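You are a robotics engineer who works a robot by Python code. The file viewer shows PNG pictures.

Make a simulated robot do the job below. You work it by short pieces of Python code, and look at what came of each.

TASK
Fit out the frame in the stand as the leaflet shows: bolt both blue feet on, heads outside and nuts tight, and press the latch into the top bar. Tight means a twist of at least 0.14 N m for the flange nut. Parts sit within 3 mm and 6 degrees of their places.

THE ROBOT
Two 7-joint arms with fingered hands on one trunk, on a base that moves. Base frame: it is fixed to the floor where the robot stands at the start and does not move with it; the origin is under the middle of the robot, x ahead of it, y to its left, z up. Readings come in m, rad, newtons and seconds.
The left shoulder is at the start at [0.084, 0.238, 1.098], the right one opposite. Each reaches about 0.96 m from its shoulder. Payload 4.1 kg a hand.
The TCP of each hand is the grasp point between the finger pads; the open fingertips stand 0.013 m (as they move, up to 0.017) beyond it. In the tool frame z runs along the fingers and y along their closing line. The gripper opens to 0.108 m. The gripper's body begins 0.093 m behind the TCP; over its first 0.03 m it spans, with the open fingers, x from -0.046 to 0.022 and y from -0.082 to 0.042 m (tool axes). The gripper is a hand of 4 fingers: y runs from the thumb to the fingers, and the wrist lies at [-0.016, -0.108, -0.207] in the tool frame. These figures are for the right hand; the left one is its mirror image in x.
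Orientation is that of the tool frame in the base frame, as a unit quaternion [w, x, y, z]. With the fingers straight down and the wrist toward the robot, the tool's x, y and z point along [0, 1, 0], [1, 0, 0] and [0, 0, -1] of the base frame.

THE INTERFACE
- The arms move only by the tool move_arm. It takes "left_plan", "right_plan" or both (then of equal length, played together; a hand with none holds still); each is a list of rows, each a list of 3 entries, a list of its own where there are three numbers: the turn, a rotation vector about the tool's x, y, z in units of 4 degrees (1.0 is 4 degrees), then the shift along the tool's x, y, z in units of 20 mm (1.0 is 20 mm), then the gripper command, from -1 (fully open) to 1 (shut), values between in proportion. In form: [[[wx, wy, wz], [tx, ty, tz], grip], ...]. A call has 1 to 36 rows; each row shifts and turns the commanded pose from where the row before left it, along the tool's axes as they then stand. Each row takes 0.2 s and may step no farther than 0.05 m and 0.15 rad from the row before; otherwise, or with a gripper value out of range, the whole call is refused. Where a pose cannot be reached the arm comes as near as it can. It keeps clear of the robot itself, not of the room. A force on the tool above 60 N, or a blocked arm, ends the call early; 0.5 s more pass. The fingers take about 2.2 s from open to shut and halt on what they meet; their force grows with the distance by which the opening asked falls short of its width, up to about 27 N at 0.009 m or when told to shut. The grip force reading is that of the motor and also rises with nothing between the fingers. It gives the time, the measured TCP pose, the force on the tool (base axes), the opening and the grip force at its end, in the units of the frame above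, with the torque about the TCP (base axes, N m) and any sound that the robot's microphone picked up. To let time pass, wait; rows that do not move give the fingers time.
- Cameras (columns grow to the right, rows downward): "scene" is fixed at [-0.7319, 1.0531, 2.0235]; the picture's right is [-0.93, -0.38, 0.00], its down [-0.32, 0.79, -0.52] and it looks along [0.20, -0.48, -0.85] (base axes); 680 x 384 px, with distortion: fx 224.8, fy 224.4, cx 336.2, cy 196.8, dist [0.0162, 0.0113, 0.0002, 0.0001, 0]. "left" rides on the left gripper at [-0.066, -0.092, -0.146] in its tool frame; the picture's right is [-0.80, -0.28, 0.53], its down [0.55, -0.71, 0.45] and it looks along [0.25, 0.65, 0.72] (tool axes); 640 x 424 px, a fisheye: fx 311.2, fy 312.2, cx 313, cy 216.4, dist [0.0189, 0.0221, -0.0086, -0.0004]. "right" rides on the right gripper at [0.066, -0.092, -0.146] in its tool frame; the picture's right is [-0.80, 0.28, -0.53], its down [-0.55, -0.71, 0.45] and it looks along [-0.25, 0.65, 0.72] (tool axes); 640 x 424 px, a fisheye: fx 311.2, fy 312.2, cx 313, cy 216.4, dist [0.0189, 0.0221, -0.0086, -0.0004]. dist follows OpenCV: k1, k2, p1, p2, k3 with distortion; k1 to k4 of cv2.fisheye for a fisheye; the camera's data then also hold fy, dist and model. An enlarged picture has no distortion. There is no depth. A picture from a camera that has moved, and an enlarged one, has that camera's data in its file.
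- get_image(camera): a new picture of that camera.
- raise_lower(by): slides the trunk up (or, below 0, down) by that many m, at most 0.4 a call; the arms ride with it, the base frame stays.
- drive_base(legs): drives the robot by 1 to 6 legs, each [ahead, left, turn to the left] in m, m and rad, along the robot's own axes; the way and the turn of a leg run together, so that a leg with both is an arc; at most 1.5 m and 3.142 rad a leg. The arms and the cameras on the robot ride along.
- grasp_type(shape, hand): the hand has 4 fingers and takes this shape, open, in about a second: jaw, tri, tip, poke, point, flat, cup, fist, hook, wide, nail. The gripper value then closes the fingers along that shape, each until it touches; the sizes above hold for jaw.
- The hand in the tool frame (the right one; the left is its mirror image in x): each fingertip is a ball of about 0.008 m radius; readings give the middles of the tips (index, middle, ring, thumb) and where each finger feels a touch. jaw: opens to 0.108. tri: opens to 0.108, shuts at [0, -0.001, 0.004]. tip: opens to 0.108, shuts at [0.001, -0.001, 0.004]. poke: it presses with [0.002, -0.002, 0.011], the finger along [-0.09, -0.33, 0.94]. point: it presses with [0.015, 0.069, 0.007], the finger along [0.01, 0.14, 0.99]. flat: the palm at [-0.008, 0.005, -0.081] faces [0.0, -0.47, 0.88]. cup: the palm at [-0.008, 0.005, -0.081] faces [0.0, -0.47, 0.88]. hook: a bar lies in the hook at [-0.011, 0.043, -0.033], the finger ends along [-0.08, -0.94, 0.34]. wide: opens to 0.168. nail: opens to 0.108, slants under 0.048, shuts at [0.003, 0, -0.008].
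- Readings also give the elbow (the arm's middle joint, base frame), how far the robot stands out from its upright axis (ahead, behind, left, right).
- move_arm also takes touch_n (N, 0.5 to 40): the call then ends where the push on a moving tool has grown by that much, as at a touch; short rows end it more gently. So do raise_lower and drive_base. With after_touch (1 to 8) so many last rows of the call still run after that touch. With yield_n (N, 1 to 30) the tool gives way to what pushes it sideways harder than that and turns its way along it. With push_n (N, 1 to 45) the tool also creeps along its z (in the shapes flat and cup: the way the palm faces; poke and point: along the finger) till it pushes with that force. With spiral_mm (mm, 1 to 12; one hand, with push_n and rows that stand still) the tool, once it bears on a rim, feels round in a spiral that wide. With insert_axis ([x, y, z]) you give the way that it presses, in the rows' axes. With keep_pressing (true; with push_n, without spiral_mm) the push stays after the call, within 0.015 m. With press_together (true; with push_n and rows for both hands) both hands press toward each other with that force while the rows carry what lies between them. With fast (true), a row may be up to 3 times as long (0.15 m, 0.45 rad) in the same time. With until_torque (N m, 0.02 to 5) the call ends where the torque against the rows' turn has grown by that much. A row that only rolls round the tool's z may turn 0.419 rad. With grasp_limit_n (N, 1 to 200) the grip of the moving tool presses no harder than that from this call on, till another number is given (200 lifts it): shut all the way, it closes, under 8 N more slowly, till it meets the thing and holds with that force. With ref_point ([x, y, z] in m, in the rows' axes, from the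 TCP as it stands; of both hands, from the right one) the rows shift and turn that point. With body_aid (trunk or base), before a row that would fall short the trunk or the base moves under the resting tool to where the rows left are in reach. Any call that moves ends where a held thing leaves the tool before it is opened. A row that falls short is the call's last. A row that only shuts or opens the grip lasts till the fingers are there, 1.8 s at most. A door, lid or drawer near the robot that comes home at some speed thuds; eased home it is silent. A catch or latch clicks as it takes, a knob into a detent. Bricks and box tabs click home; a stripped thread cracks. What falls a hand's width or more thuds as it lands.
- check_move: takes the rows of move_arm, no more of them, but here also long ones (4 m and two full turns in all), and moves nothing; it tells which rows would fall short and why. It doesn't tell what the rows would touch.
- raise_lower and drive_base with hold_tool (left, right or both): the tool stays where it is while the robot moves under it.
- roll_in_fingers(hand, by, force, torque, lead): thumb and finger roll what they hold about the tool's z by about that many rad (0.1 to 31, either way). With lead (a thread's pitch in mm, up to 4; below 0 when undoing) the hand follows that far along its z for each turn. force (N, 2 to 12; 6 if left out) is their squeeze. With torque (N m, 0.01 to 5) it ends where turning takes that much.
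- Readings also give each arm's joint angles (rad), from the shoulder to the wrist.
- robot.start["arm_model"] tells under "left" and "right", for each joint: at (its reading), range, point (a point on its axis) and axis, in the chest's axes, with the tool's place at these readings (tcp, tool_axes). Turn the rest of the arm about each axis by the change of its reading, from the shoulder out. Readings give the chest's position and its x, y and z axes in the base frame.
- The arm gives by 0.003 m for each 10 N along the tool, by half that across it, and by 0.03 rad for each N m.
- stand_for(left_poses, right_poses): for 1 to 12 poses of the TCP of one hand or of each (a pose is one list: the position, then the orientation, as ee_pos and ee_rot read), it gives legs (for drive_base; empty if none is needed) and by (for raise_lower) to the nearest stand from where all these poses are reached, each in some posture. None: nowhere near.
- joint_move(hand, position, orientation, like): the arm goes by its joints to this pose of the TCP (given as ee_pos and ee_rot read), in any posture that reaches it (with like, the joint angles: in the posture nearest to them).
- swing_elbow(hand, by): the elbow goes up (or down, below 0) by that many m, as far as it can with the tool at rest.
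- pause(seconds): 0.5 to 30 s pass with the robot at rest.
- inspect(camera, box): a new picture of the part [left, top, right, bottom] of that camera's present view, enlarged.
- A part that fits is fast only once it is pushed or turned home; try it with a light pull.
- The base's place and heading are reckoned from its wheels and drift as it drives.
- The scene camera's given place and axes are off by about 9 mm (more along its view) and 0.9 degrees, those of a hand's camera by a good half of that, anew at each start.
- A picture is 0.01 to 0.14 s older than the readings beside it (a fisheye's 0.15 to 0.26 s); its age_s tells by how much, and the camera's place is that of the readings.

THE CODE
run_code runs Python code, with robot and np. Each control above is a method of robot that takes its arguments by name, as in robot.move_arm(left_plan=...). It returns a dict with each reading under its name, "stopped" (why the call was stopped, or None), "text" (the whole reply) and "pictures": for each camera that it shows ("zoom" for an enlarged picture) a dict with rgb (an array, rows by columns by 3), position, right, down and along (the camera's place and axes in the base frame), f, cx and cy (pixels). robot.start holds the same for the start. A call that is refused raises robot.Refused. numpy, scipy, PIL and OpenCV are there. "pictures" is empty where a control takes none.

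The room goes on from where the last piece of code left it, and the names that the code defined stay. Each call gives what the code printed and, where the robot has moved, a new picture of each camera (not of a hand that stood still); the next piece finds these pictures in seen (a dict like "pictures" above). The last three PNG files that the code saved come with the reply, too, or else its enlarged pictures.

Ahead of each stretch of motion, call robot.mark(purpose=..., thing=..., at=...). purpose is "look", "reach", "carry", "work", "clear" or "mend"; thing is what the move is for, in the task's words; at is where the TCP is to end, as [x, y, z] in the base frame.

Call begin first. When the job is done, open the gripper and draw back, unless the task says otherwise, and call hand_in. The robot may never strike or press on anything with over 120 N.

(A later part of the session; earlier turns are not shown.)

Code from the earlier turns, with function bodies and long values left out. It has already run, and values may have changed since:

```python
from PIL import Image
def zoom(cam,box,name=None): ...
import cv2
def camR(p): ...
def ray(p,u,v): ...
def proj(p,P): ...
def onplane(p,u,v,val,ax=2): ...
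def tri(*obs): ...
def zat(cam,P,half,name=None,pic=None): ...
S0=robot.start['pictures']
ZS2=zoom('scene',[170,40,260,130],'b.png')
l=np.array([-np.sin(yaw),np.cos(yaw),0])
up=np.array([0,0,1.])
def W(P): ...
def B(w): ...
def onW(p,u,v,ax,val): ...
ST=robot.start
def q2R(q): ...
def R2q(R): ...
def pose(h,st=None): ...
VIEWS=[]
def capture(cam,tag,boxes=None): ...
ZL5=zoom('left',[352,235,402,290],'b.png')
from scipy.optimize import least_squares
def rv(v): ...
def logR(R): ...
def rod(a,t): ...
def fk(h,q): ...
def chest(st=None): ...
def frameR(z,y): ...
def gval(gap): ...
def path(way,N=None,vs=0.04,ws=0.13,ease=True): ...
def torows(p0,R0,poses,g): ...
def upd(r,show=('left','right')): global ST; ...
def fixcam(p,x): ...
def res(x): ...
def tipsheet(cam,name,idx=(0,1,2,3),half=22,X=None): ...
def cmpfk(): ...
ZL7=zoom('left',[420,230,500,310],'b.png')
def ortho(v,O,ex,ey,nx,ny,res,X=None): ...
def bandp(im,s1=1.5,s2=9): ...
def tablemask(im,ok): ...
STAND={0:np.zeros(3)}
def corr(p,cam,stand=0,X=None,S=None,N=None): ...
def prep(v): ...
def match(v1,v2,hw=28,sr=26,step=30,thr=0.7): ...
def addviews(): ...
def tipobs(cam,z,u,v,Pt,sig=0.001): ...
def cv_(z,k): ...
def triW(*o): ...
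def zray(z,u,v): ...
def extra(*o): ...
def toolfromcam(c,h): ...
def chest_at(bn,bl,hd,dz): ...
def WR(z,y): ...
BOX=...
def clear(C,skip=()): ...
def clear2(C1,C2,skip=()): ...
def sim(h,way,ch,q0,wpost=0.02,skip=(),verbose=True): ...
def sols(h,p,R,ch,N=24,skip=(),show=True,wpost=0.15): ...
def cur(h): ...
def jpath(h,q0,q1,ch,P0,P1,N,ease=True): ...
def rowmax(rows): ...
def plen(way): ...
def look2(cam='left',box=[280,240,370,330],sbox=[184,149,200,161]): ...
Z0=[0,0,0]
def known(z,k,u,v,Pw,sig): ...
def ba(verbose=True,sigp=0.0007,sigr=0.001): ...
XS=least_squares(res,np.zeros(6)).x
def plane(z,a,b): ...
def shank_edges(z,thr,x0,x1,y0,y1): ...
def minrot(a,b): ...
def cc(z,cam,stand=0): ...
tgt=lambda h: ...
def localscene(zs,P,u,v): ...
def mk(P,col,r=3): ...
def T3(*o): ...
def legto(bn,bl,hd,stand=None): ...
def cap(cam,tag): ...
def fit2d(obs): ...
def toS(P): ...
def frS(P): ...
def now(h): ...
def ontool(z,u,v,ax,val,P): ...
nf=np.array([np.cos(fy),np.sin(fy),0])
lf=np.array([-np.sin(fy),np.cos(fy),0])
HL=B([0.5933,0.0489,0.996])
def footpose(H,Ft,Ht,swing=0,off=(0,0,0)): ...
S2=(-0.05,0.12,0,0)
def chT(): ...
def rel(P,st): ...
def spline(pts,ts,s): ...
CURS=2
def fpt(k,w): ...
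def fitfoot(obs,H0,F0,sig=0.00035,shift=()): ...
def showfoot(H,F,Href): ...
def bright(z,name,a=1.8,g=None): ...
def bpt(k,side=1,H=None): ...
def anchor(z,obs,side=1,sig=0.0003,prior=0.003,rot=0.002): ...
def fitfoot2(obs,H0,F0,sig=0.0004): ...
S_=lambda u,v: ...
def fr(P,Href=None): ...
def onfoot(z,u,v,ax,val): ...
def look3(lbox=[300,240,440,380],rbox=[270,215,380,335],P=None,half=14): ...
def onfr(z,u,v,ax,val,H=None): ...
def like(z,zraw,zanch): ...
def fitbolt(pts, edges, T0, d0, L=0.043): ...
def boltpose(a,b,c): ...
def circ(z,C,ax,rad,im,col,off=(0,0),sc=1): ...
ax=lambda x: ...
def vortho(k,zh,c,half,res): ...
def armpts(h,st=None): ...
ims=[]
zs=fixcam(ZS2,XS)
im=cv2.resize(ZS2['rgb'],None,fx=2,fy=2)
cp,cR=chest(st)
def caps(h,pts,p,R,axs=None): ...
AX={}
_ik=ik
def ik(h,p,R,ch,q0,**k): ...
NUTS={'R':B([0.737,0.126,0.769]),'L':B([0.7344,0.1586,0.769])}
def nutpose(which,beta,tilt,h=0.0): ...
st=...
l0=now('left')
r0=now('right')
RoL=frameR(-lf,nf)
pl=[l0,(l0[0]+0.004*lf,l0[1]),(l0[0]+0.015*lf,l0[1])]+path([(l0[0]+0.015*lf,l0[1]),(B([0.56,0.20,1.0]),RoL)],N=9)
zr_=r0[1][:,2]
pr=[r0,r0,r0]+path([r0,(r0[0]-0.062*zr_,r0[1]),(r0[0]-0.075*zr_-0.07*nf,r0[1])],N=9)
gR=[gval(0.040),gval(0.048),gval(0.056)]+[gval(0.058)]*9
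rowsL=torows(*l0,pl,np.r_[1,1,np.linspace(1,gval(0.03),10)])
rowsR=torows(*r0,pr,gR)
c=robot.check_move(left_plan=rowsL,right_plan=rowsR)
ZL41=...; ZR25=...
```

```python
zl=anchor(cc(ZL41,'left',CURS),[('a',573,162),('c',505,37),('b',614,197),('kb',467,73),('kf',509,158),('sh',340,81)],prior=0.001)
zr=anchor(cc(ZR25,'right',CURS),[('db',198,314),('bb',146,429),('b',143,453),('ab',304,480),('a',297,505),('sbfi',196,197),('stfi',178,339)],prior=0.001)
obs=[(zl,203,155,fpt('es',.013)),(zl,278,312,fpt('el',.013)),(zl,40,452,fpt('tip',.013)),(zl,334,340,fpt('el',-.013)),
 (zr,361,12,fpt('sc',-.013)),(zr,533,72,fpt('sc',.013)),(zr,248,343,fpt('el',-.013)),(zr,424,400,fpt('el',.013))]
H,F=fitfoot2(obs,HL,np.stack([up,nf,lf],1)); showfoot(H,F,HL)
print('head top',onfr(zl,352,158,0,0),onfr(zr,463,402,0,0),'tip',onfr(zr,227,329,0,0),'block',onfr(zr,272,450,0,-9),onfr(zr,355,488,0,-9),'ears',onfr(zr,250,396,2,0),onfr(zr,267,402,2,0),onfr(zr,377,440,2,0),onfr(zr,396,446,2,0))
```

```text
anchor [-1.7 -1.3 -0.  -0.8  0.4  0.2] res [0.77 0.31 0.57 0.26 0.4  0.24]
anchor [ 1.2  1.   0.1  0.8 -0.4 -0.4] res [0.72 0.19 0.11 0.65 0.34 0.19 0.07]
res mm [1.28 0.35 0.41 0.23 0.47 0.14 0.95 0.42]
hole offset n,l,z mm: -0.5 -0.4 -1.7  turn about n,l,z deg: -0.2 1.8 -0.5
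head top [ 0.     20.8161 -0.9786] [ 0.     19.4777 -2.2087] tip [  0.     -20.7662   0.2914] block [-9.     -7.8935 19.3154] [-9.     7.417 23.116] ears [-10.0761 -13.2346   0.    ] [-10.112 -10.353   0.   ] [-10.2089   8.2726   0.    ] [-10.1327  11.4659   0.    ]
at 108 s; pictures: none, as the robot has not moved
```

```python
def viaW(wr,R): return (B(wr)-R@np.array([-0.016,-0.108,-0.207]),R)
r0=now('right'); l0=now('left')
Ph=nutpose('R',10,18,0.06); Ph=(Ph[0]+0.019*l,Ph[1])
sl=lambda A,Bm,f:A@rv(f*logR(A.T@Bm))
w0=W(r0[0]+r0[1]@np.array([-0.016,-0.108,-0.207])); w1=W(Ph[0]+Ph[1]@np.array([-0.016,-0.108,-0.207])); print(w0,w1)
s=np.linspace(0,1,41)[1:]
WP=spline([w0,[0.39,0.20,0.80],[0.40,0.22,0.93],[0.49,0.21,1.03],w1],[0,0.25,0.5,0.75,1],s)
fr_=np.clip(s/0.8,0,1); fr_=fr_*fr_*(3-2*fr_)*0.5+0.5*fr_
way=[viaW(w,sl(r0[1],Ph[1],f)) for w,f in zip(WP,fr_)]
pr=path([r0]+way,vs=0.035,ws=0.125); N=len(pr); print(N,[W(p).round(2).tolist() for p,R in pr[::3]])
RpL=rod(up,np.radians(22))@frameR(-lf-0.3*up,nf); PparkL=(B([0.60,0.44,0.95]),RpL)
pl=path([l0,PparkL],N=9)+[PparkL]*(N-9)
qr,oR=sim('right',[r0]+pr,chT(),ST['right_joint angles'],wpost=0); ql,oL=sim('left',[l0]+pl,chT(),ST['left_joint angles'],wpost=0)
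def both(pl,pr):
    ql,qr=np.array(ST['left_joint angles']),np.array(ST['right_joint angles']); best=(9,)
    for i,(a,b) in enumerate(zip(pl,pr)):
        ql,e,pts=ik('left',*a,chT(),ql,it=10); Cl=caps('left',pts,*a); qr,e,pts=ik('right',*b,chT(),qr,it=10); Cr=caps('right',pts,*b); c=clear2(Cl,Cr)
        if c[0]<best[0]: best=c+(i,)
    return best
print(both(pl,pr))
rowsL=torows(*l0,pl,np.r_[np.linspace(gval(0.03),gval(0.09),9),[gval(0.09)]*(N-9)]); rowsR=torows(*r0,pr,np.linspace(gval(0.06),gval(0.085),N)); c=robot.check_move(left_plan=rowsL,right_plan=rowsR); print(c['text'][:300],rowmax(rowsR))
```

```text
[0.4349 0.16   0.6858] [0.6222 0.1743 1.0308]
25 [[0.53, 0.07, 0.89], [0.51, 0.04, 0.91], [0.5, 0.02, 0.89], [0.51, 0.01, 0.86], [0.52, 0.04, 0.84], [0.54, 0.08, 0.82], [0.58, 0.14, 0.83], [0.66, 0.17, 0.84], [0.74, 0.14, 0.83]]
right err 0.009 margin 0.03 q [ 1.06 -0.25 -0.19  0.95 -0.34 -1.43  0.3 ] elbow [0.34 0.04 0.92] (np.float64(0.035), 'fist', 'footL', [0.51, 0.03, 0.85])
left err 0.000 margin 0.32 q [ 0.18  0.94 -0.04  2.08  1.08 -0.65  1.38] elbow [0.11 0.66 0.87] (np.float64(0.168), 'index', 'headL', [0.56, 0.23, 1.0])
(np.float64(0.151), 'thumb', 'wrist', 21)
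every row is in reach
left fingertips at the last pose, as now bent (base frame): [[0.494, 0.583, 0.959], [0.491, 0.588, 0.941], [0.427, 0.623, 0.942], [0.454, 0.559, 0.948]]
right fingertips at the last pose, as now bent (base frame): [[0.714, 0.338, 0.825], [0.673, 0.329, 0.881], [0.675, 0.314, 0. (np.float64(0.12059648243898237), np.float64(0.03376179655858731))
at 108 s; pictures: scene
```

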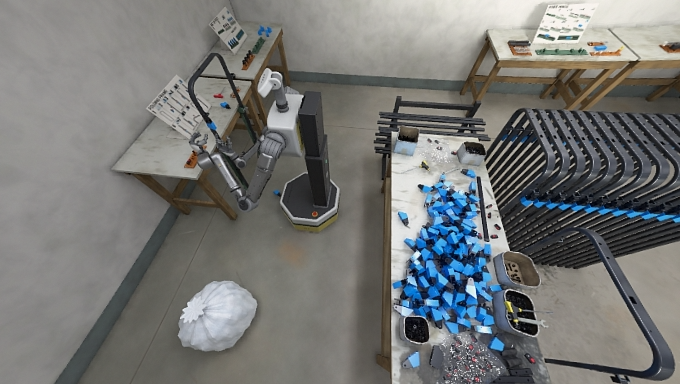

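```python
robot.mark(purpose='reach',thing='flange nut for the left foot',at=toS(Ph)[0].tolist())
r=upd(robot.move_arm(left_plan=rowsL,right_plan=rowsR)); print(W(now('right')[0]-Ph[0])*1000,np.degrees(logR(Ph[1].T@now('right')[1])))
def nowclear(h,skip=('index','thumb','fist')):
    P=now(h); q,e,pts=ik(h,*P,chT(),ST[h+'_joint angles'],it=5); return clear(caps(h,pts,*P),skip)
print(nowclear('right'))
if r['stopped'] is None:
    r=upd(robot.grasp_type(shape='nail',hand='right'),('right',)); print(ST['right_fingertips'])
    k12=cap('right','above nut R'); k13=cap('left','parked')
    ZR26=zat('right',NUTS['R']+0.005*up+0.01*l,34); bright(ZR26,'a.png',1.2,0.7)
    ZL42=zat('left',NUTS['R']+0.03*up,36); bright(ZL42,'b.png',1.2,0.7)
```

```text
t 113.6 stopped: None
left W [0.5986 0.4409 0.9504] F(W) [-0.3648 -0.2166  0.5   ] T(W) [-0.0049 -0.0194  0.02  ] gap 0.0915 gf 0.0 elbowW [0.1083 0.6603 0.8755] q [0.168, 0.935, -0.026, 2.096, 1.07, -0.651, 1.393]
right W [0.7384 0.1462 0.8301] F(W) [0.5833 0.2641 1.4   ] T(W) [-0.0072  0.0122  0.01  ] gap 0.0868 gf 0.1 elbowW [ 0.3763 -0.0416  0.9332] q [1.11, 0.017, -0.695, 1.084, 0.134, -1.517, 0.6]
  > left joints allow a turn about the tool's z of: [0.349, -2.793]
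  > right joints allow a turn about the tool's z of: [0.873, -1.222]
[-0.5924 -0.6517  1.3885] [ 0.3101  0.2323 -0.001 ]
(np.float64(0.04), 'fore', 'footL')
t 114.5 stopped: None
right W [0.7385 0.1459 0.8302] F(W) [-0.8759 -0.6023  0.    ] T(W) [ 0.0462  0.0192 -0.02  ] gap 0.1041 gf 0.0 elbowW [ 0.3769 -0.0387  0.9341] q [1.108, 0.019, -0.696, 1.084, 0.131, -1.511, 0.6]
[[-0.0002, 0.0587, 0.0042], [-0.0087, -0.004, -0.0512], [-0.0262, -0.0083, -0.0603], [-0.0072, -0.0601, 0.0016]]
at 114 s; pictures: scene, right, left, a.png, b.png
```

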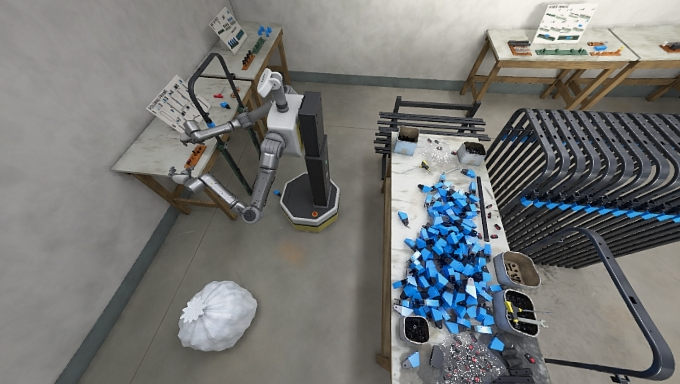

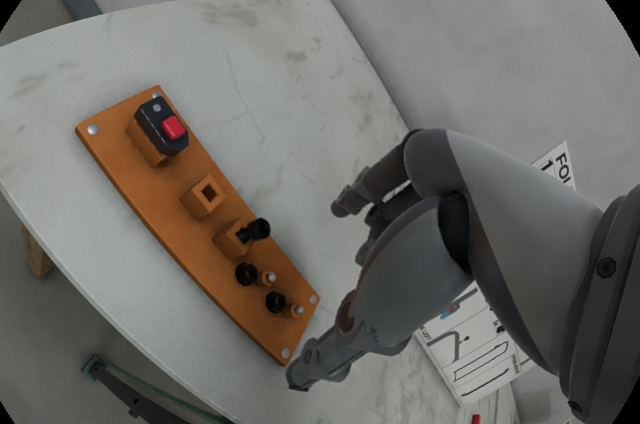

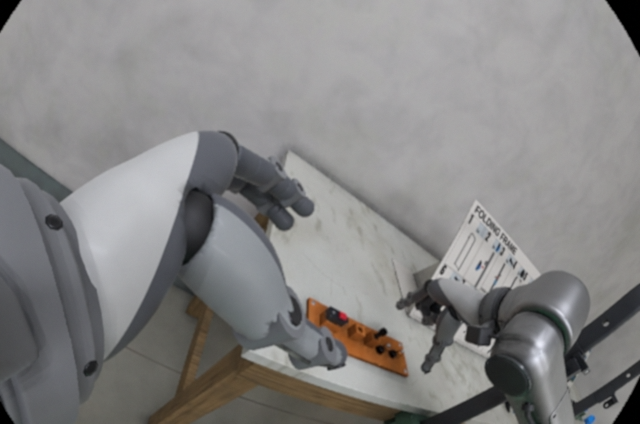

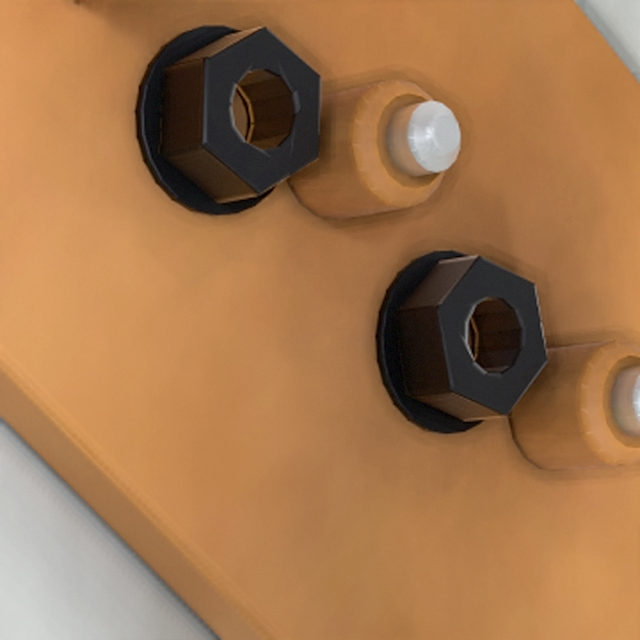

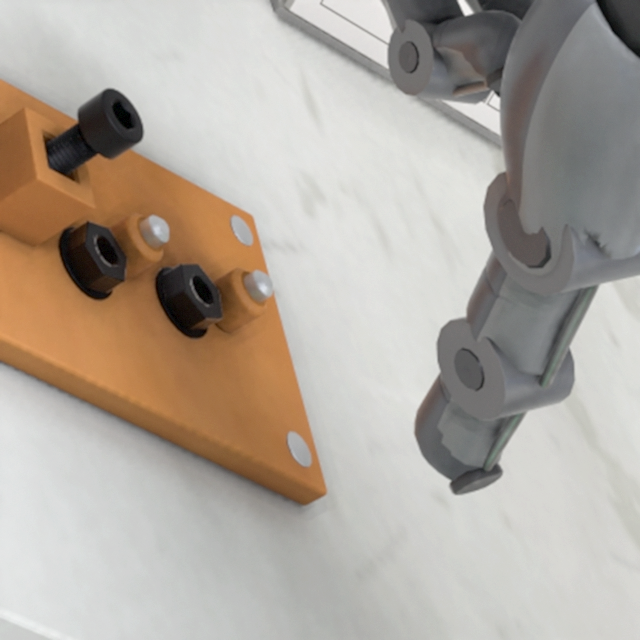

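```python
extra((ZR26,k12,493,335),(ZL7,2,374,252),(ZL42,k13,200,290),(ZL5,0,364,278))
extra((ZR26,k12,262,111),(ZL7,2,147,396),(ZL42,k13,106,251),(ZL5,0,229,424))
extra((ZR26,k12,438,136),(ZL7,2,186,284),(ZL42,k13,159,231))
addviews(); ba()
nR=triW((ZR26,k12,493,335),(ZL7,2,374,252),(ZL42,k13,200,290)); nL=triW((ZR26,k12,262,111),(ZL7,2,147,396),(ZL42,k13,106,251)); print(nR,nL)
z=cv_(ZR26,k12); V=np.array([onW(z,*q,2,nR[0][2]) for q in ((478,255),(535,283),(548,360),(506,417),(450,390),(438,308))]); c=V.mean(0)
print(c,np.degrees(np.arctan2(V[:,1]-c[1],V[:,0]-c[0])).round(1),np.linalg.norm(V-c,axis=1))
print('hex bottom',onW(z,399,322,0,V[5][0]),onW(z,412,394,0,V[4][0]),'flange',[onW(z,*q,2,0.7695) for q in ((378,340),(450,251),(447,432))])
print('without view noise',onW(cc(ZR26,'right',CURS),493,335,2,nR[0][2]))
```

```text
(0, 12) 20; (2, 12) 88; (3, 12) 79; (4, 12) 7; (5, 12) 108; (6, 12) 59; (9, 12) 33; (11, 12) 56; (0, 13) 11; (5, 13) 20; (6, 13) 15; (11, 13) 65; (12, 13) 186; 
left [-1.9976  4.3632 -2.5621 -0.4562  3.3364 -9.6867] +- [0.5178 0.5527 0.5302 0.4144 0.4729 0.7317] 
right [-12.1251   2.7763   8.6929  -5.9446  -0.9843  -2.2142] +- [0.7089 0.6329 0.6601 0.5315 0.4946 0.8155] 
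zt 0.7610 +- 0.0005 stands {1: array([-0.0003, -0.0006, -0.0015]), 2: array([-0.0011,  0.0009, -0.0028])}
bad pairs {}
tips [[-0.2, 0.8, -0.7], [0.3, 1.1, -1.3], [-0.2, 3.7, -2.8], [0.1, 0.6, -0.6], [-1.0, 0.7, -1.3], [-0.8, -0.4, -0.7]] 
extra [0.28 0.28 0.85 0.9  0.95 0.52 0.64 0.1  0.24 0.65 0.45 1.06 0.97 1.12 0.27 0.11 0.17 0.29 0.32 0.89]
N last [[-1.   1.2 -1.   2.2  0.6 -0.1]
 [ 0.5  1.7 -0.  -0.4  1.2  0.5]
 [ 1.   0.   0.  -0.9  0.  -0.1]
 [-2.1 -0.9 -0.9 -0.4  0.4  1.2]]
(array([0.7379, 0.1258, 0.7758]), array([0.15, 0.18, 0.11])) (array([0.7354, 0.1586, 0.7759]), array([0.08, 0.04, 0.05]))
[0.7381 0.1257 0.7758] [  52.9   -9.5  -68.2 -129.7  171.1  110.5] [0.0075 0.0074 0.0074 0.0075 0.0074 0.0072]
hex bottom [0.7356 0.1314 0.7694] [0.7309 0.1268 0.7706] flange [array([0.7327, 0.1324, 0.7695]), array([0.7449, 0.1306, 0.7695]), array([0.7316, 0.1206, 0.7695])]
without view noise [0.7387 0.1247 0.7758]
at 114 s; pictures: none, as the robot has not moved
```

```python
NUTS['R']=B([0.7384,0.1252,0.769]); NUTS['L']=B([0.7354,0.1586,0.769])
Rn=nutpose('R',13,18)[1]; mid=np.array([0.002,-0.0007,-0.0082])
def npose(hh): return NUTS['R']+0.0005*l+(0.008+hh)*up-Rn@mid,Rn
r0=now('right'); pr=path([r0,npose(0.022),npose(0.007)],N=9)
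_=sim('right',[r0]+pr+[npose(0)],chT(),ST['right_joint angles'],wpost=0,skip=('index','thumb','fist'))
robot.mark(purpose='reach',thing='flange nut for the left foot',at=toS(npose(0))[0].tolist())
r=upd(robot.move_arm(right_plan=torows(*r0,pr,np.r_[np.linspace(gval(0.09),gval(0.024),8),gval(0.024)]),touch_n=3),('right',)); print(ST['right_fingertips']); print(W(now('right')[0]-npose(0.007)[0])*1000,nowclear('right'))
ZR27=zat('right',NUTS['R']+0.01*up,48); bright(ZR27,'a.png',1.2,0.7)
ZL43=zat('left',NUTS['R']+0.012*up,26); bright(ZL43,'b.png',1.2,0.7)
ZS37=zat('scene',NUTS['R']+0.01*up,7,pic=fixcam(S0['scene'],XS)); Image.fromarray(cv2.resize(cv2.convertScaleAbs(ZS37['rgb'],alpha=1.6),None,fx=1.5,fy=1.5,interpolation=cv2.INTER_CUBIC)).save('c.png')
```

```text
right err 0.000 margin 0.44 q [ 1.01  0.05 -0.73  1.07  0.13 -1.37  0.57] elbow [ 0.36 -0.06  0.9 ] (np.float64(0.025), 'wrist', 'headL', [0.74, 0.12, 0.79])
t 117.5 stopped: None
right W [0.7411 0.1256 0.7748] F(W) [ 0.4123 -0.0019  0.5   ] T(W) [-0.0049 -0.0194  0.04  ] gap 0.0245 gf 6.2 elbowW [ 0.3624 -0.0615  0.9024] q [1.014, 0.052, -0.721, 1.094, 0.115, -1.398, 0.564]
  > right joints allow a turn about the tool's z of: [1.047, -1.222]
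[[0.0022, 0.0163, -0.0092], [-0.0095, -0.004, -0.0522], [-0.0273, -0.0086, -0.0609], [0.001, -0.0194, -0.0099]]
[ 0.333   1.1552 -0.5102] (np.float64(0.025), 'wrist', 'headL')
at 117 s; pictures: scene, right, a.png, b.png, c.png
```

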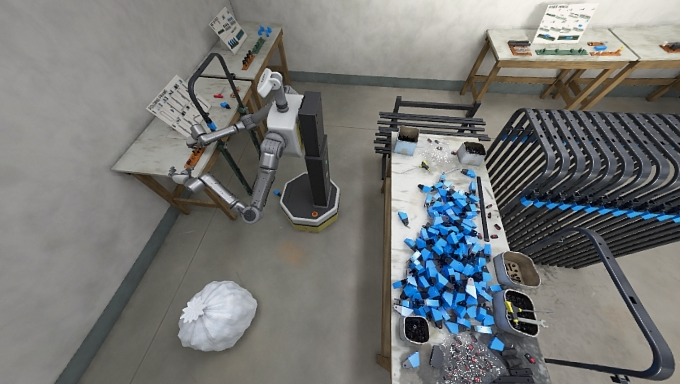

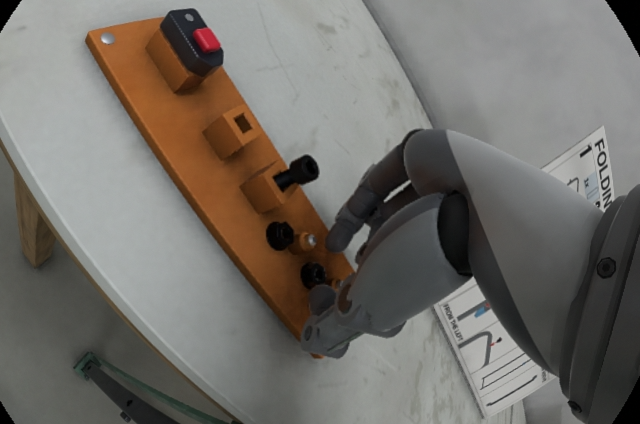

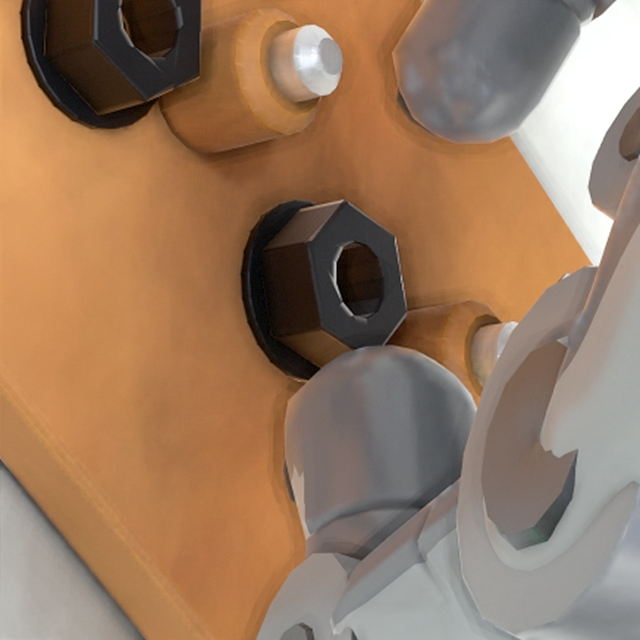

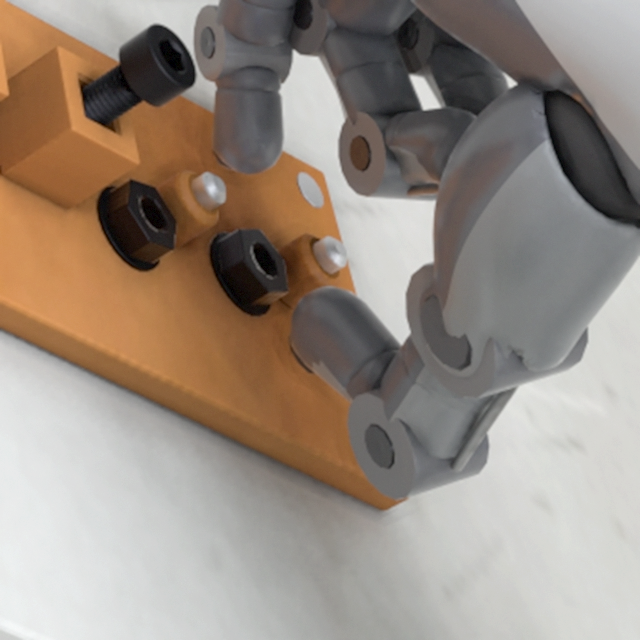

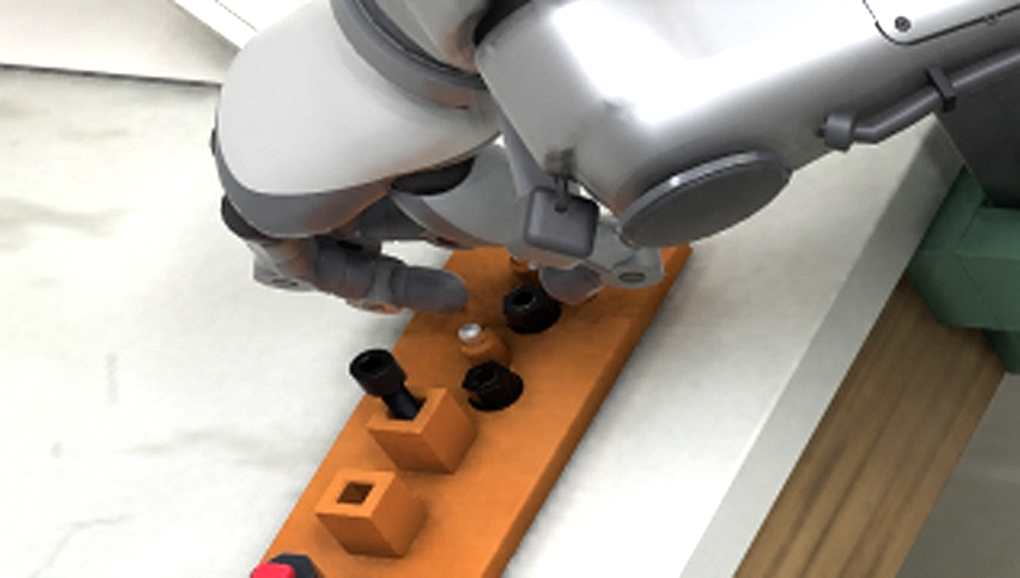

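```python
NT=B([0.7381,0.1257,0.7758])
zr=localscene(cc(ZR27,'right',CURS),NT,358,278); zl=localscene(cc(ZL43,'left',CURS),NT,265,260); zs=localscene(fixcam(ZS37,XS),NT,*S_(526,298))
print('nut by right cam',onW(cc(ZR27,'right',CURS),358,278,2,0.7758))
r0=now('right'); yv=r0[1][:,1]; xv=np.cross(yv,-up)
for nm,a,b,c in (('index',(474,68),(249,139),(447,292)),('thumb',(380,440),(332,328),(566,278))):
    X,e=tri((zr,*a),(zl,*b),(zs,*S_(*c))); d=(X-NT)*1000; print(nm,'side %.1f along %.1f up %.1f'%(d@xv,d@yv,d[2]),np.round(np.array(e)*1000,1),'tool',r0[1].T@(X-r0[0]))
for t in (ST['right_fingertips'][0],ST['right_fingertips'][3]):
    d=(r0[0]+r0[1]@np.array(t)-NT)*1000; print('reported side %.1f along %.1f up %.1f'%(d@xv,d@yv,d[2]))
for nm,a,b in (('th IP',(297,640),(380,446)),):
    X,e=tri((zr,*a),(zl,*b)); print(nm,r0[1].T@(X-r0[0]),e)
print('index DIP',ontool(zl,208,42,0,0.012,r0),'th IP',ontool(zl,380,446,0,0.012,r0),'th MP',ontool(zl,440,320,0,0.012,r0))
```

```text
nut by right cam [0.7391 0.1247 0.7758]
index side 2.4 along 20.9 up 8.3 [0.7 0.4 0.9] tool [ 0.0031  0.0193 -0.0092]
thumb side 1.7 along -18.1 up 9.8 [0.7 0.3 0.6] tool [ 0.0021 -0.0197 -0.0105]
reported side 1.5 along 17.9 up 8.6
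reported side 0.5 along -17.8 up 9.6
th IP [ 0.0087 -0.0436 -0.0198] [0.0010586518714176074, 0.001058651871417482]
index DIP [ 0.012   0.0361 -0.0183] th IP [ 0.012  -0.0458 -0.023 ] th MP [ 0.012  -0.0353 -0.051 ]
at 117 s; pictures: none, as the robot has not moved
```

```python
c0=r0[0]-0.0015*xv-0.0007*yv
pr=[(c0-1e-3*h*up,r0[1]) for h in (2,4.5,6.5,8,9.5,11,12.5)]
r=upd(robot.move_arm(right_plan=torows(*r0,pr,gval(0.024)),touch_n=2.5),('right',)); d=(now('right')[0]-r0[0])*1000; print('moved',d@xv,d@yv,d[2],ST['right_fingertips'])
ZR28=zat('right',NUTS['R']+0.01*up,48); bright(ZR28,'a.png',1.2,0.7)
ZL44=zat('left',NUTS['R']+0.012*up,26); bright(ZL44,'b.png',1.2,0.7)
```

```text
t 118.8 stopped: stopped in row 4 (right hand): the force on the tool changed by as much as was asked; the commanded pose now lies on the row's line, as far along as the tool got
right W [0.7406 0.1212 0.7701] F(W) [0.3401 0.1197 1.1   ] T(W) [ 0.0048 -0.0219 -0.01  ] gap 0.0239 gf 0.1 elbowW [ 0.3637 -0.0601  0.9015] q [1.007, 0.052, -0.721, 1.091, 0.112, -1.389, 0.564]
  > right_touch: [[0.0051, 0.0165, 0.0013], -, -, -]
  > right joints allow a turn about the tool's z of: [1.047, -1.222]
  > stopped in row 4 (right hand): the force on the tool changed by as much as was asked; the commanded pose now lies on the row's line, as far along as the tool got
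moved -2.501459164065452 -0.807420376809783 -5.706291277605247 [[0.002, 0.0204, -0.0085], [-0.0093, -0.004, -0.0513], [-0.0264, -0.0083, -0.0594], [-0.0001, -0.021, -0.0085]]
at 119 s; pictures: scene, right, a.png, b.png
```

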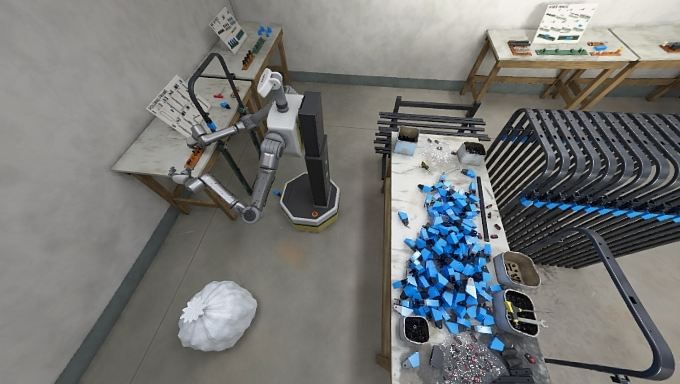

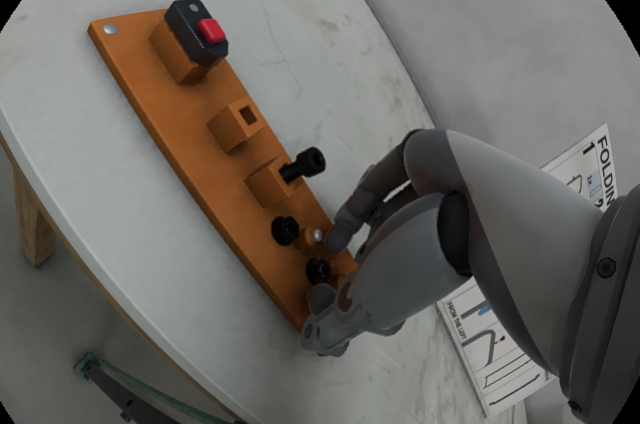

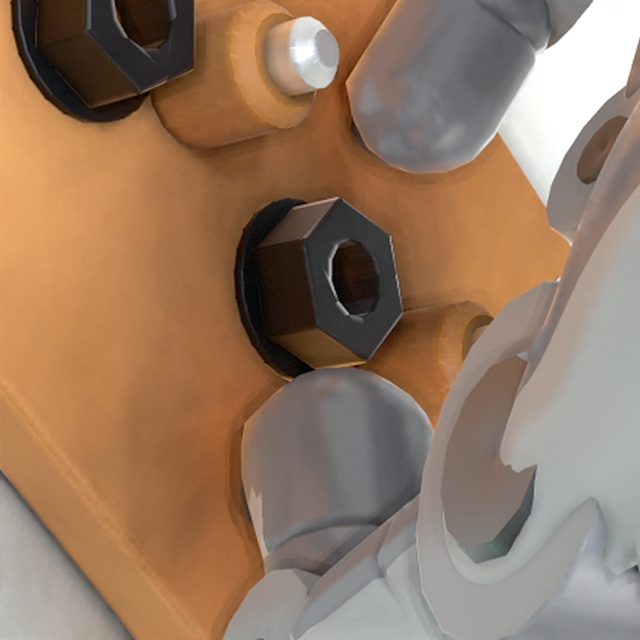

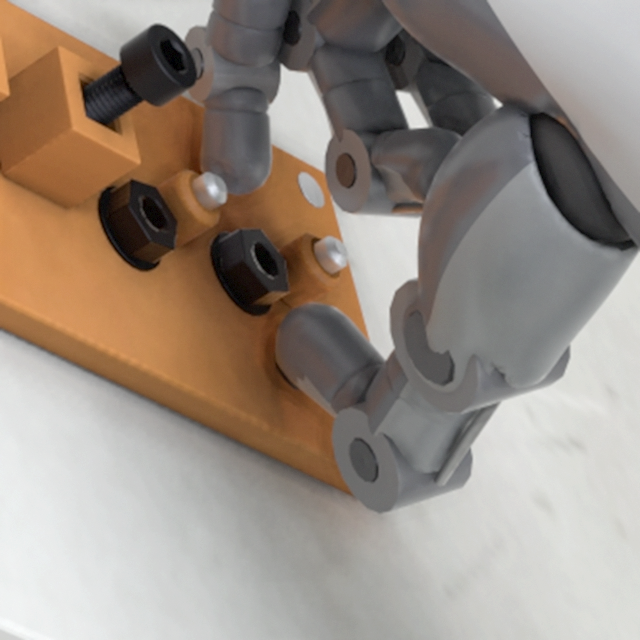

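```python
zr=localscene(cc(ZR28,'right',CURS),NT,353,277); zl=localscene(cc(ZL44,'left',CURS),NT,265,260); r0=now('right')
print('nut by right cam',onW(cc(ZR28,'right',CURS),353,277,2,0.7758))
for t in (ST['right_fingertips'][0],ST['right_fingertips'][3],[0.0051,0.0165,0.0013]):
    d=(r0[0]+r0[1]@np.array(t)-B([0.7388,0.125,0.7758]))*1000; print('reported side %.1f along %.1f up %.1f'%(d@xv,d@yv,d[2]))
dl=r0[1].T@(0.0012*xv+0.0003*yv)/0.02
r=upd(robot.move_arm(right_plan=[[Z0,dl.tolist(),gval(0.021)],[Z0,Z0,1.0],[Z0,Z0,1.0]],grasp_limit_n=5,push_n=3),('right',)); d=(now('right')[0]-r0[0])*1000; print('moved',d@xv,d@yv,d[2],ST['right_fingertips'])
ZR29=zat('right',NUTS['R']+0.01*up,48); bright(ZR29,'a.png',1.2,0.7)
ZL45=zat('left',NUTS['R']+0.012*up,20); bright(ZL45,'b.png',1.2,0.7)
ZS38=zat('scene',NUTS['R']+0.01*up,7,pic=fixcam(S0['scene'],XS)); Image.fromarray(cv2.resize(cv2.convertScaleAbs(ZS38['rgb'],alpha=1.6),None,fx=1.5,fy=1.5,interpolation=cv2.INTER_CUBIC)).save('c.png')
```

```text
nut by right cam [0.7386 0.1254 0.7758]
reported side -0.6 along 20.7 up 2.3
reported side -2.6 along -20.7 up 2.9
reported side -0.7 along 16.8 up -8.0
t 120.9 stopped: None
right W [0.7412 0.1229 0.7702] F(W) [ 1.5029 -0.1767  4.    ] T(W) [ 0.0025  0.0097 -0.01  ] gap 0.0121 gf 5.1 elbowW [ 0.3637 -0.0601  0.9015] q [1.007, 0.051, -0.723, 1.089, 0.11, -1.388, 0.565]
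  > right_touch: [[0.0036, 0.0078, -0.0051], -, -, [0.0015, -0.0067, -0.0056]]
  > right joints allow a turn about the tool's z of: [0.873, -1.222]
moved 1.0537443459533056 0.3259496512946346 -0.675020020252104 [[0.0032, 0.0129, -0.0072], [-0.0089, -0.0034, -0.0612], [-0.0268, -0.0061, -0.0691], [0.002, -0.0136, -0.0101]]
at 121 s; pictures: scene, right, a.png, b.png, c.png
```

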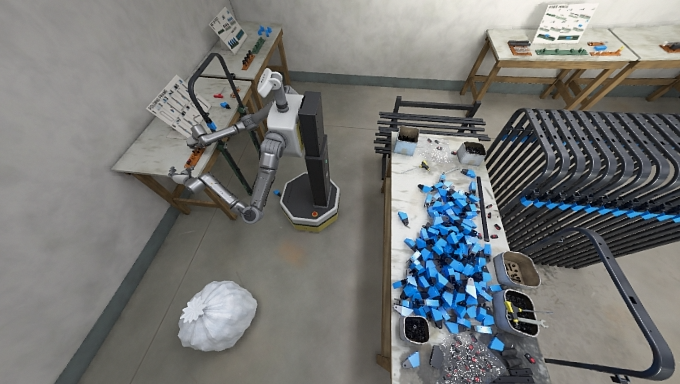

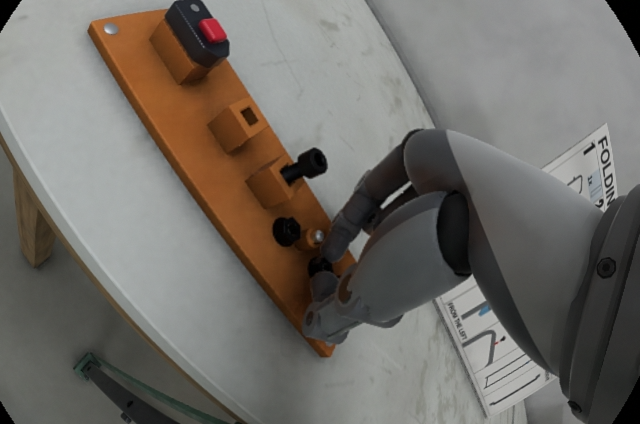

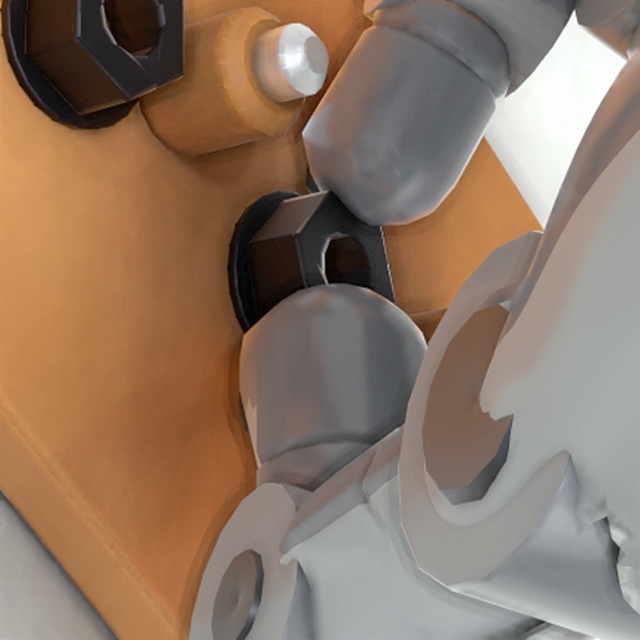

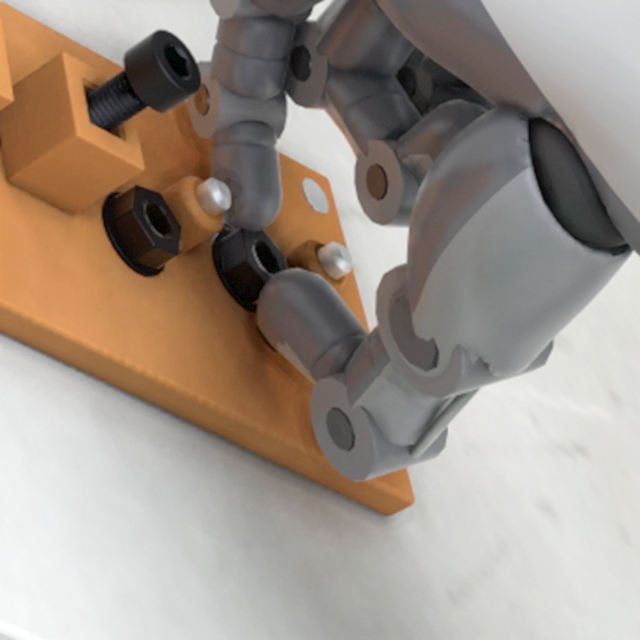

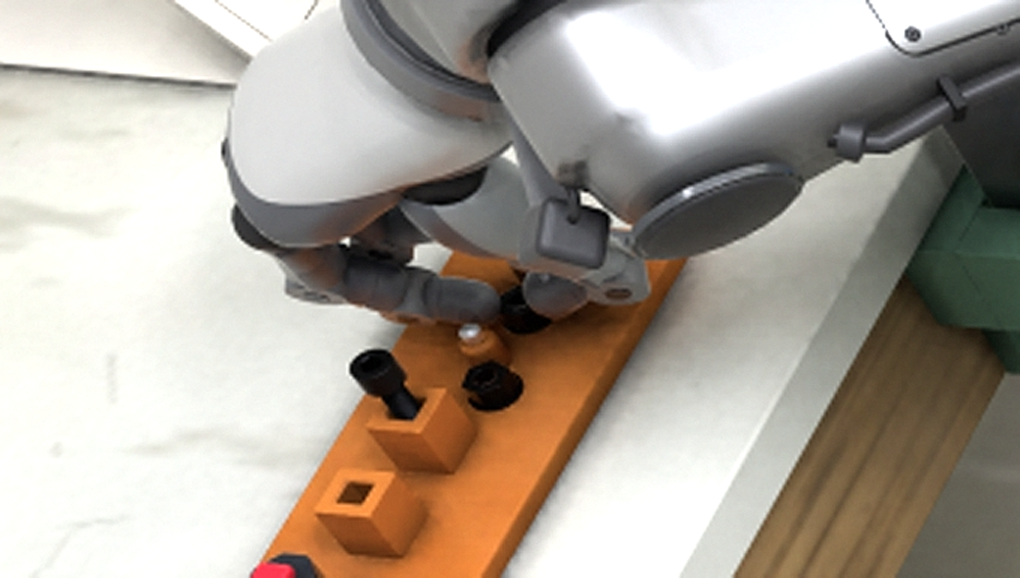

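```python
r0=now('right'); Rgrab=r0[1].copy()
robot.mark(purpose='carry',thing='flange nut for the left foot',at=(r0[0]+0.022*up).tolist())
pr=[(r0[0]+1e-3*h*up,r0[1]) for h in (3,8,15,22)]
r=upd(robot.move_arm(right_plan=torows(*r0,pr,1.0)),('right',)); print(ST['right_fingertips'])
ZR30=zoom('right',[272,222,368,318]); bright(ZR30,'a.png',1.2,0.7)
ZL46=zat('left',NUTS['R']+0.025*up,20); bright(ZL46,'b.png',1.2,0.7)
ZS39=zat('scene',NUTS['R']+0.02*up,7,pic=fixcam(S0['scene'],XS)); Image.fromarray(cv2.resize(cv2.convertScaleAbs(ZS39['rgb'],alpha=1.6),None,fx=1.5,fy=1.5,interpolation=cv2.INTER_CUBIC)).save('c.png')
```

```text
t 122.1 stopped: None
right W [0.7406 0.1222 0.7912] F(W) [ 0.3648  0.2166 -0.4   ] T(W) [-0.0314  0.039   0.    ] gap 0.0096 gf 3.4 elbowW [ 0.3654 -0.0639  0.9078] q [1.025, 0.056, -0.703, 1.117, 0.12, -1.429, 0.55]
  > right_touch: [[0.002, 0.007, -0.0011], -, -, [0.0021, -0.0051, -0.0009]]
  > right joints allow a turn about the tool's z of: [1.047, -1.222]
[[0.0028, 0.0109, -0.0076], [-0.0093, -0.0026, -0.0588], [-0.0268, -0.0053, -0.0672], [0.0017, -0.0123, -0.0092]]
at 122 s; pictures: scene, right, a.png, b.png, c.png
```

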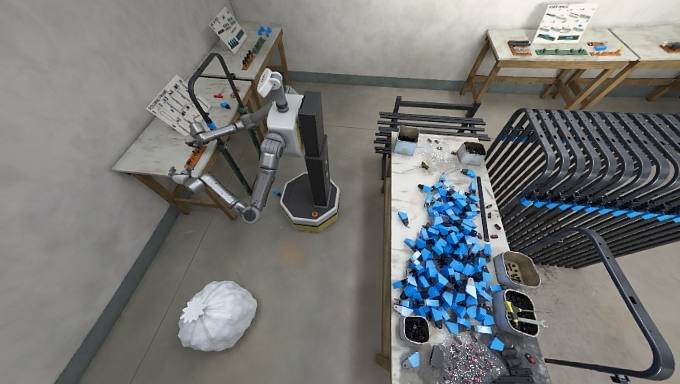

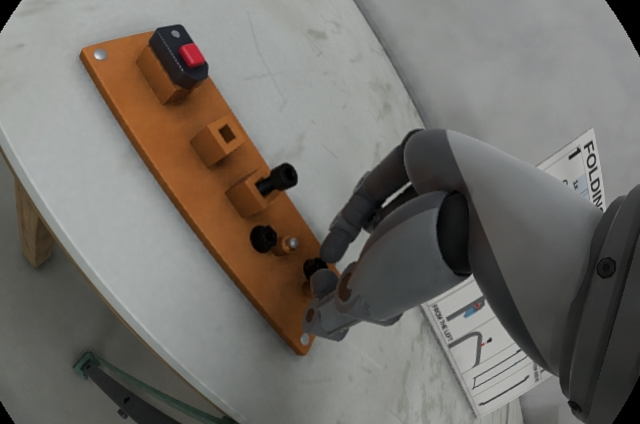

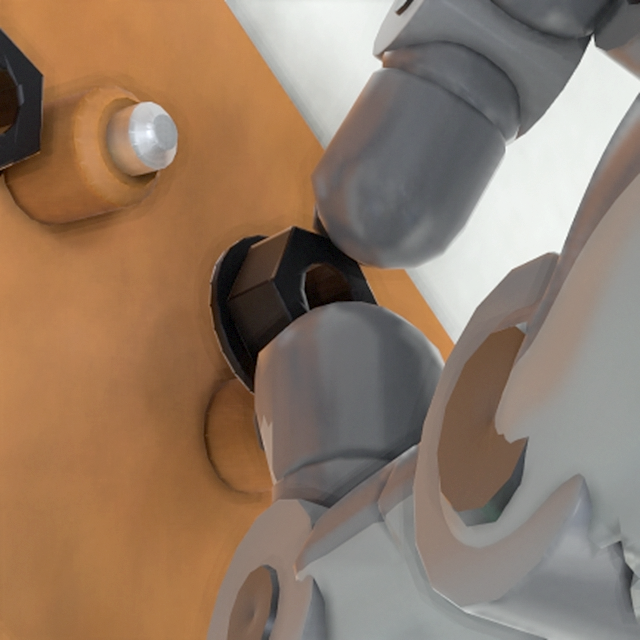

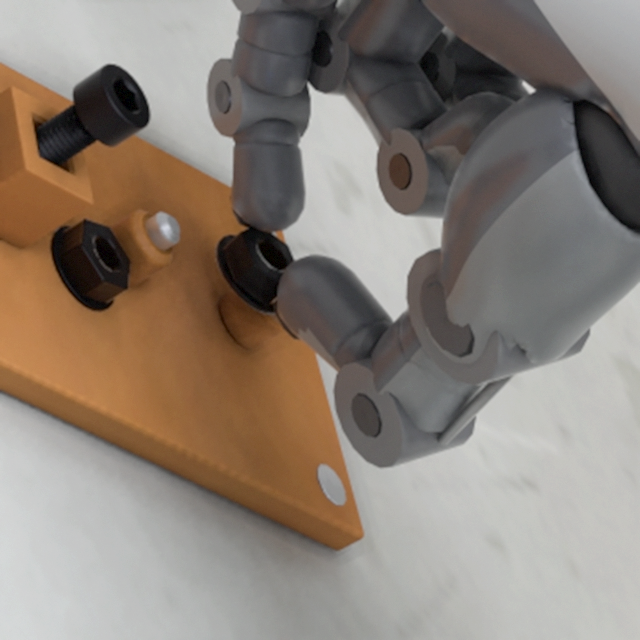

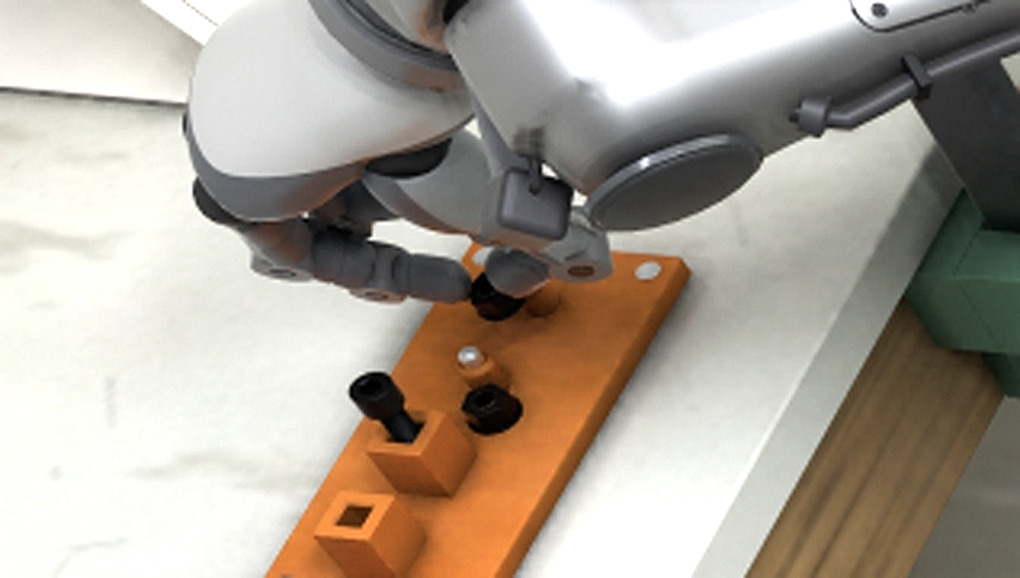

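```python
ZR31=zoom('right',[296,247,340,291]); bright(ZR31,'a.png',1.6,0.55)
ZL47=zat('left',NUTS['R']+0.024*up,8); bright(ZL47,'b.png',1.6,0.55)
```

```text
at 122 s; pictures: a.png, b.png
```

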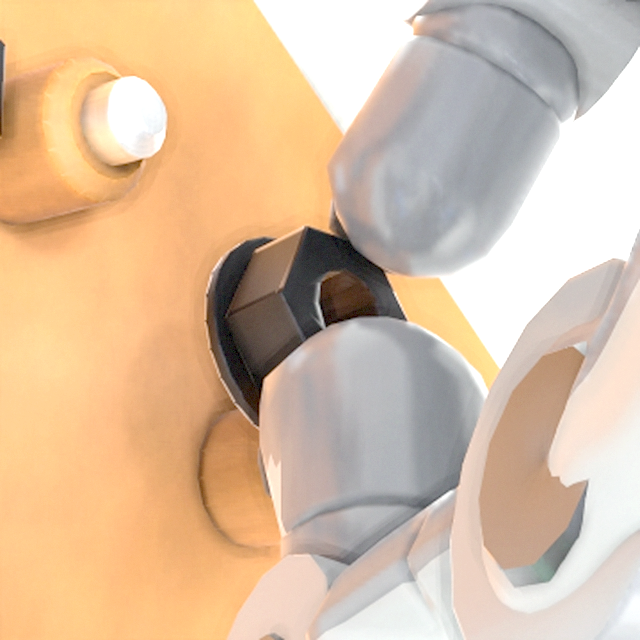

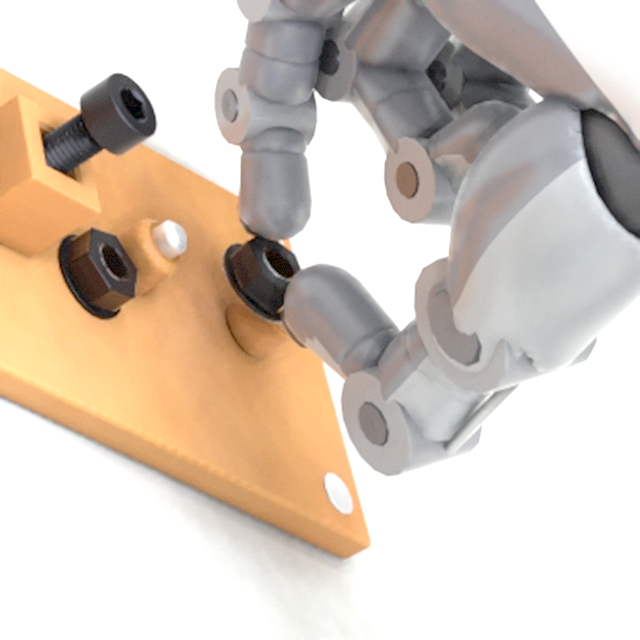

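```python
def nutpt(ang,r,h): return np.array([r*np.cos(np.radians(ang)),r*np.sin(np.radians(ang)),h])   # z from the top face toward the flange
def fitnut(pts,circs,C0,R0,prior=None):
    def f(x):
        R=rv(x[:3])@R0; C=C0+x[3:6]; r=[]
        for z,u,v,P in pts:
            o,d=ray(z,u,v); X=C+R@P-o; r+=list((X-d*(X@d))/0.0002)
        for z,u,v,rad,h in circs:
            o,d=ray(z,u,v); a=R[:,2]; cc_=C+h*a; X=o+d*((cc_-o)@a)/(d@a); r.append((np.linalg.norm(X-cc_)-rad)/0.0003)
        return np.r_[r,x[3:]/0.003,x[:3]/0.5]
    s=least_squares(f,np.zeros(6),x_scale=1e-3); print('res',s.fun.round(1)); return C0+s.x[3:6],rv(s.x[:3])@R0
def drawnut(z,C,R,im,sc=1,off=(0,0)):
    for h in (0,0.0061):
        p=proj(z,[C+R@nutpt(a,0.00742,h) for a in range(0,361,60)]); cv2.polylines(im,[(((p-off+0.5)*sc-0.5)*8).round().astype(np.int32)],False,(0,255,0),1,cv2.LINE_AA,3)
    circ(z,C+0.0068*R[:,2],R[:,2],0.0082,im,(255,0,0),off,sc); circ(z,C,R[:,2],0.0034,im,(0,255,255),off,sc)
# resting nut as a check
Rrest=np.stack([B([np.cos(np.radians(52)),np.sin(np.radians(52)),0]),np.cross(-up,B([np.cos(np.radians(52)),np.sin(np.radians(52)),0])),-up],1)
zr=localscene(cc(ZR28,'right',CURS),NT,353,277) if False else zr
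print('rest',[proj(zr,NT+Rrest@nutpt(a,0.00742,h))[0].round() for a,h in ((0,0),(-60,0),(-120,0),(-60,0.0061),(-120,0.0061))])
r0=now('right'); zr=cc(ZR31,'right',CURS); zl=localscene(cc(ZL47,'left',CURS),B([0.7354,0.1586,0.7759]),112,260)
C,Rn_=fitnut([(zr,306,226,nutpt(0,0.00742,0)),(zr,281,291,nutpt(-60,0.00742,0)),(zr,224,316,nutpt(-60,0.00742,0.0061)),(zr,255,250,nutpt(0,0.00742,0.0061)),(zr,346,303,np.zeros(3)),(zl,280,264,np.zeros(3))],
   [(zr,*q,0.0082,0.0068) for q in ((206,296),(212,340),(232,395),(222,256))]+[(zl,*q,0.0082,0.0068) for q in ((224,262),(240,297),(270,320))],NT+0.02*up,Rrest)
Ct=r0[1].T@(C-r0[0]); at=r0[1].T@Rn_[:,2]; print('nut top centre in tool',Ct,'axis',at,np.degrees(np.arccos(at[2])),'world',W(Rn_[:,2]))
im=cv2.convertScaleAbs((255*(ZR31['rgb']/255.)**0.55).astype(np.uint8),alpha=1.5)[170:470,160:460]; im=cv2.resize(im,None,fx=2.5,fy=2.5,interpolation=cv2.INTER_CUBIC); drawnut(zr,C,Rn_,im,2.5,(160,170))
im2=cv2.convertScaleAbs((255*(ZL47['rgb']/255.)**0.55).astype(np.uint8),alpha=1.5)[205:355,190:340]; im2=cv2.resize(im2,None,fx=5,fy=5,interpolation=cv2.INTER_CUBIC); drawnut(zl,C,Rn_,im2,5,(190,205))
Image.fromarray(np.hstack([im,im2])).save('a.png')
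```

```text
rest [array([339., 195.]), array([301., 241.]), array([315., 326.]), array([250., 252.]), array([263., 335.])]
res [ 0.8  1.9  0.2 -0.4  0.7 -0.8 -0.3 -0.3 -0.2 -0.3  1.2 -0.7 -0.4 -2.2  0.6 -0.9 -0.2 -1.1  1.3  0.5  2.   0.6  0.7 -0.4 -0.9  0.3  0.2 -1.3 -0.4  0.1  0.5]
nut top centre in tool [ 0.0044  0.0016 -0.0028] axis [ 0.1562 -0.1091  0.9817] 10.98417109744749 world [-0.0719 -0.1728 -0.9823]
at 122 s; pictures: a.png
```

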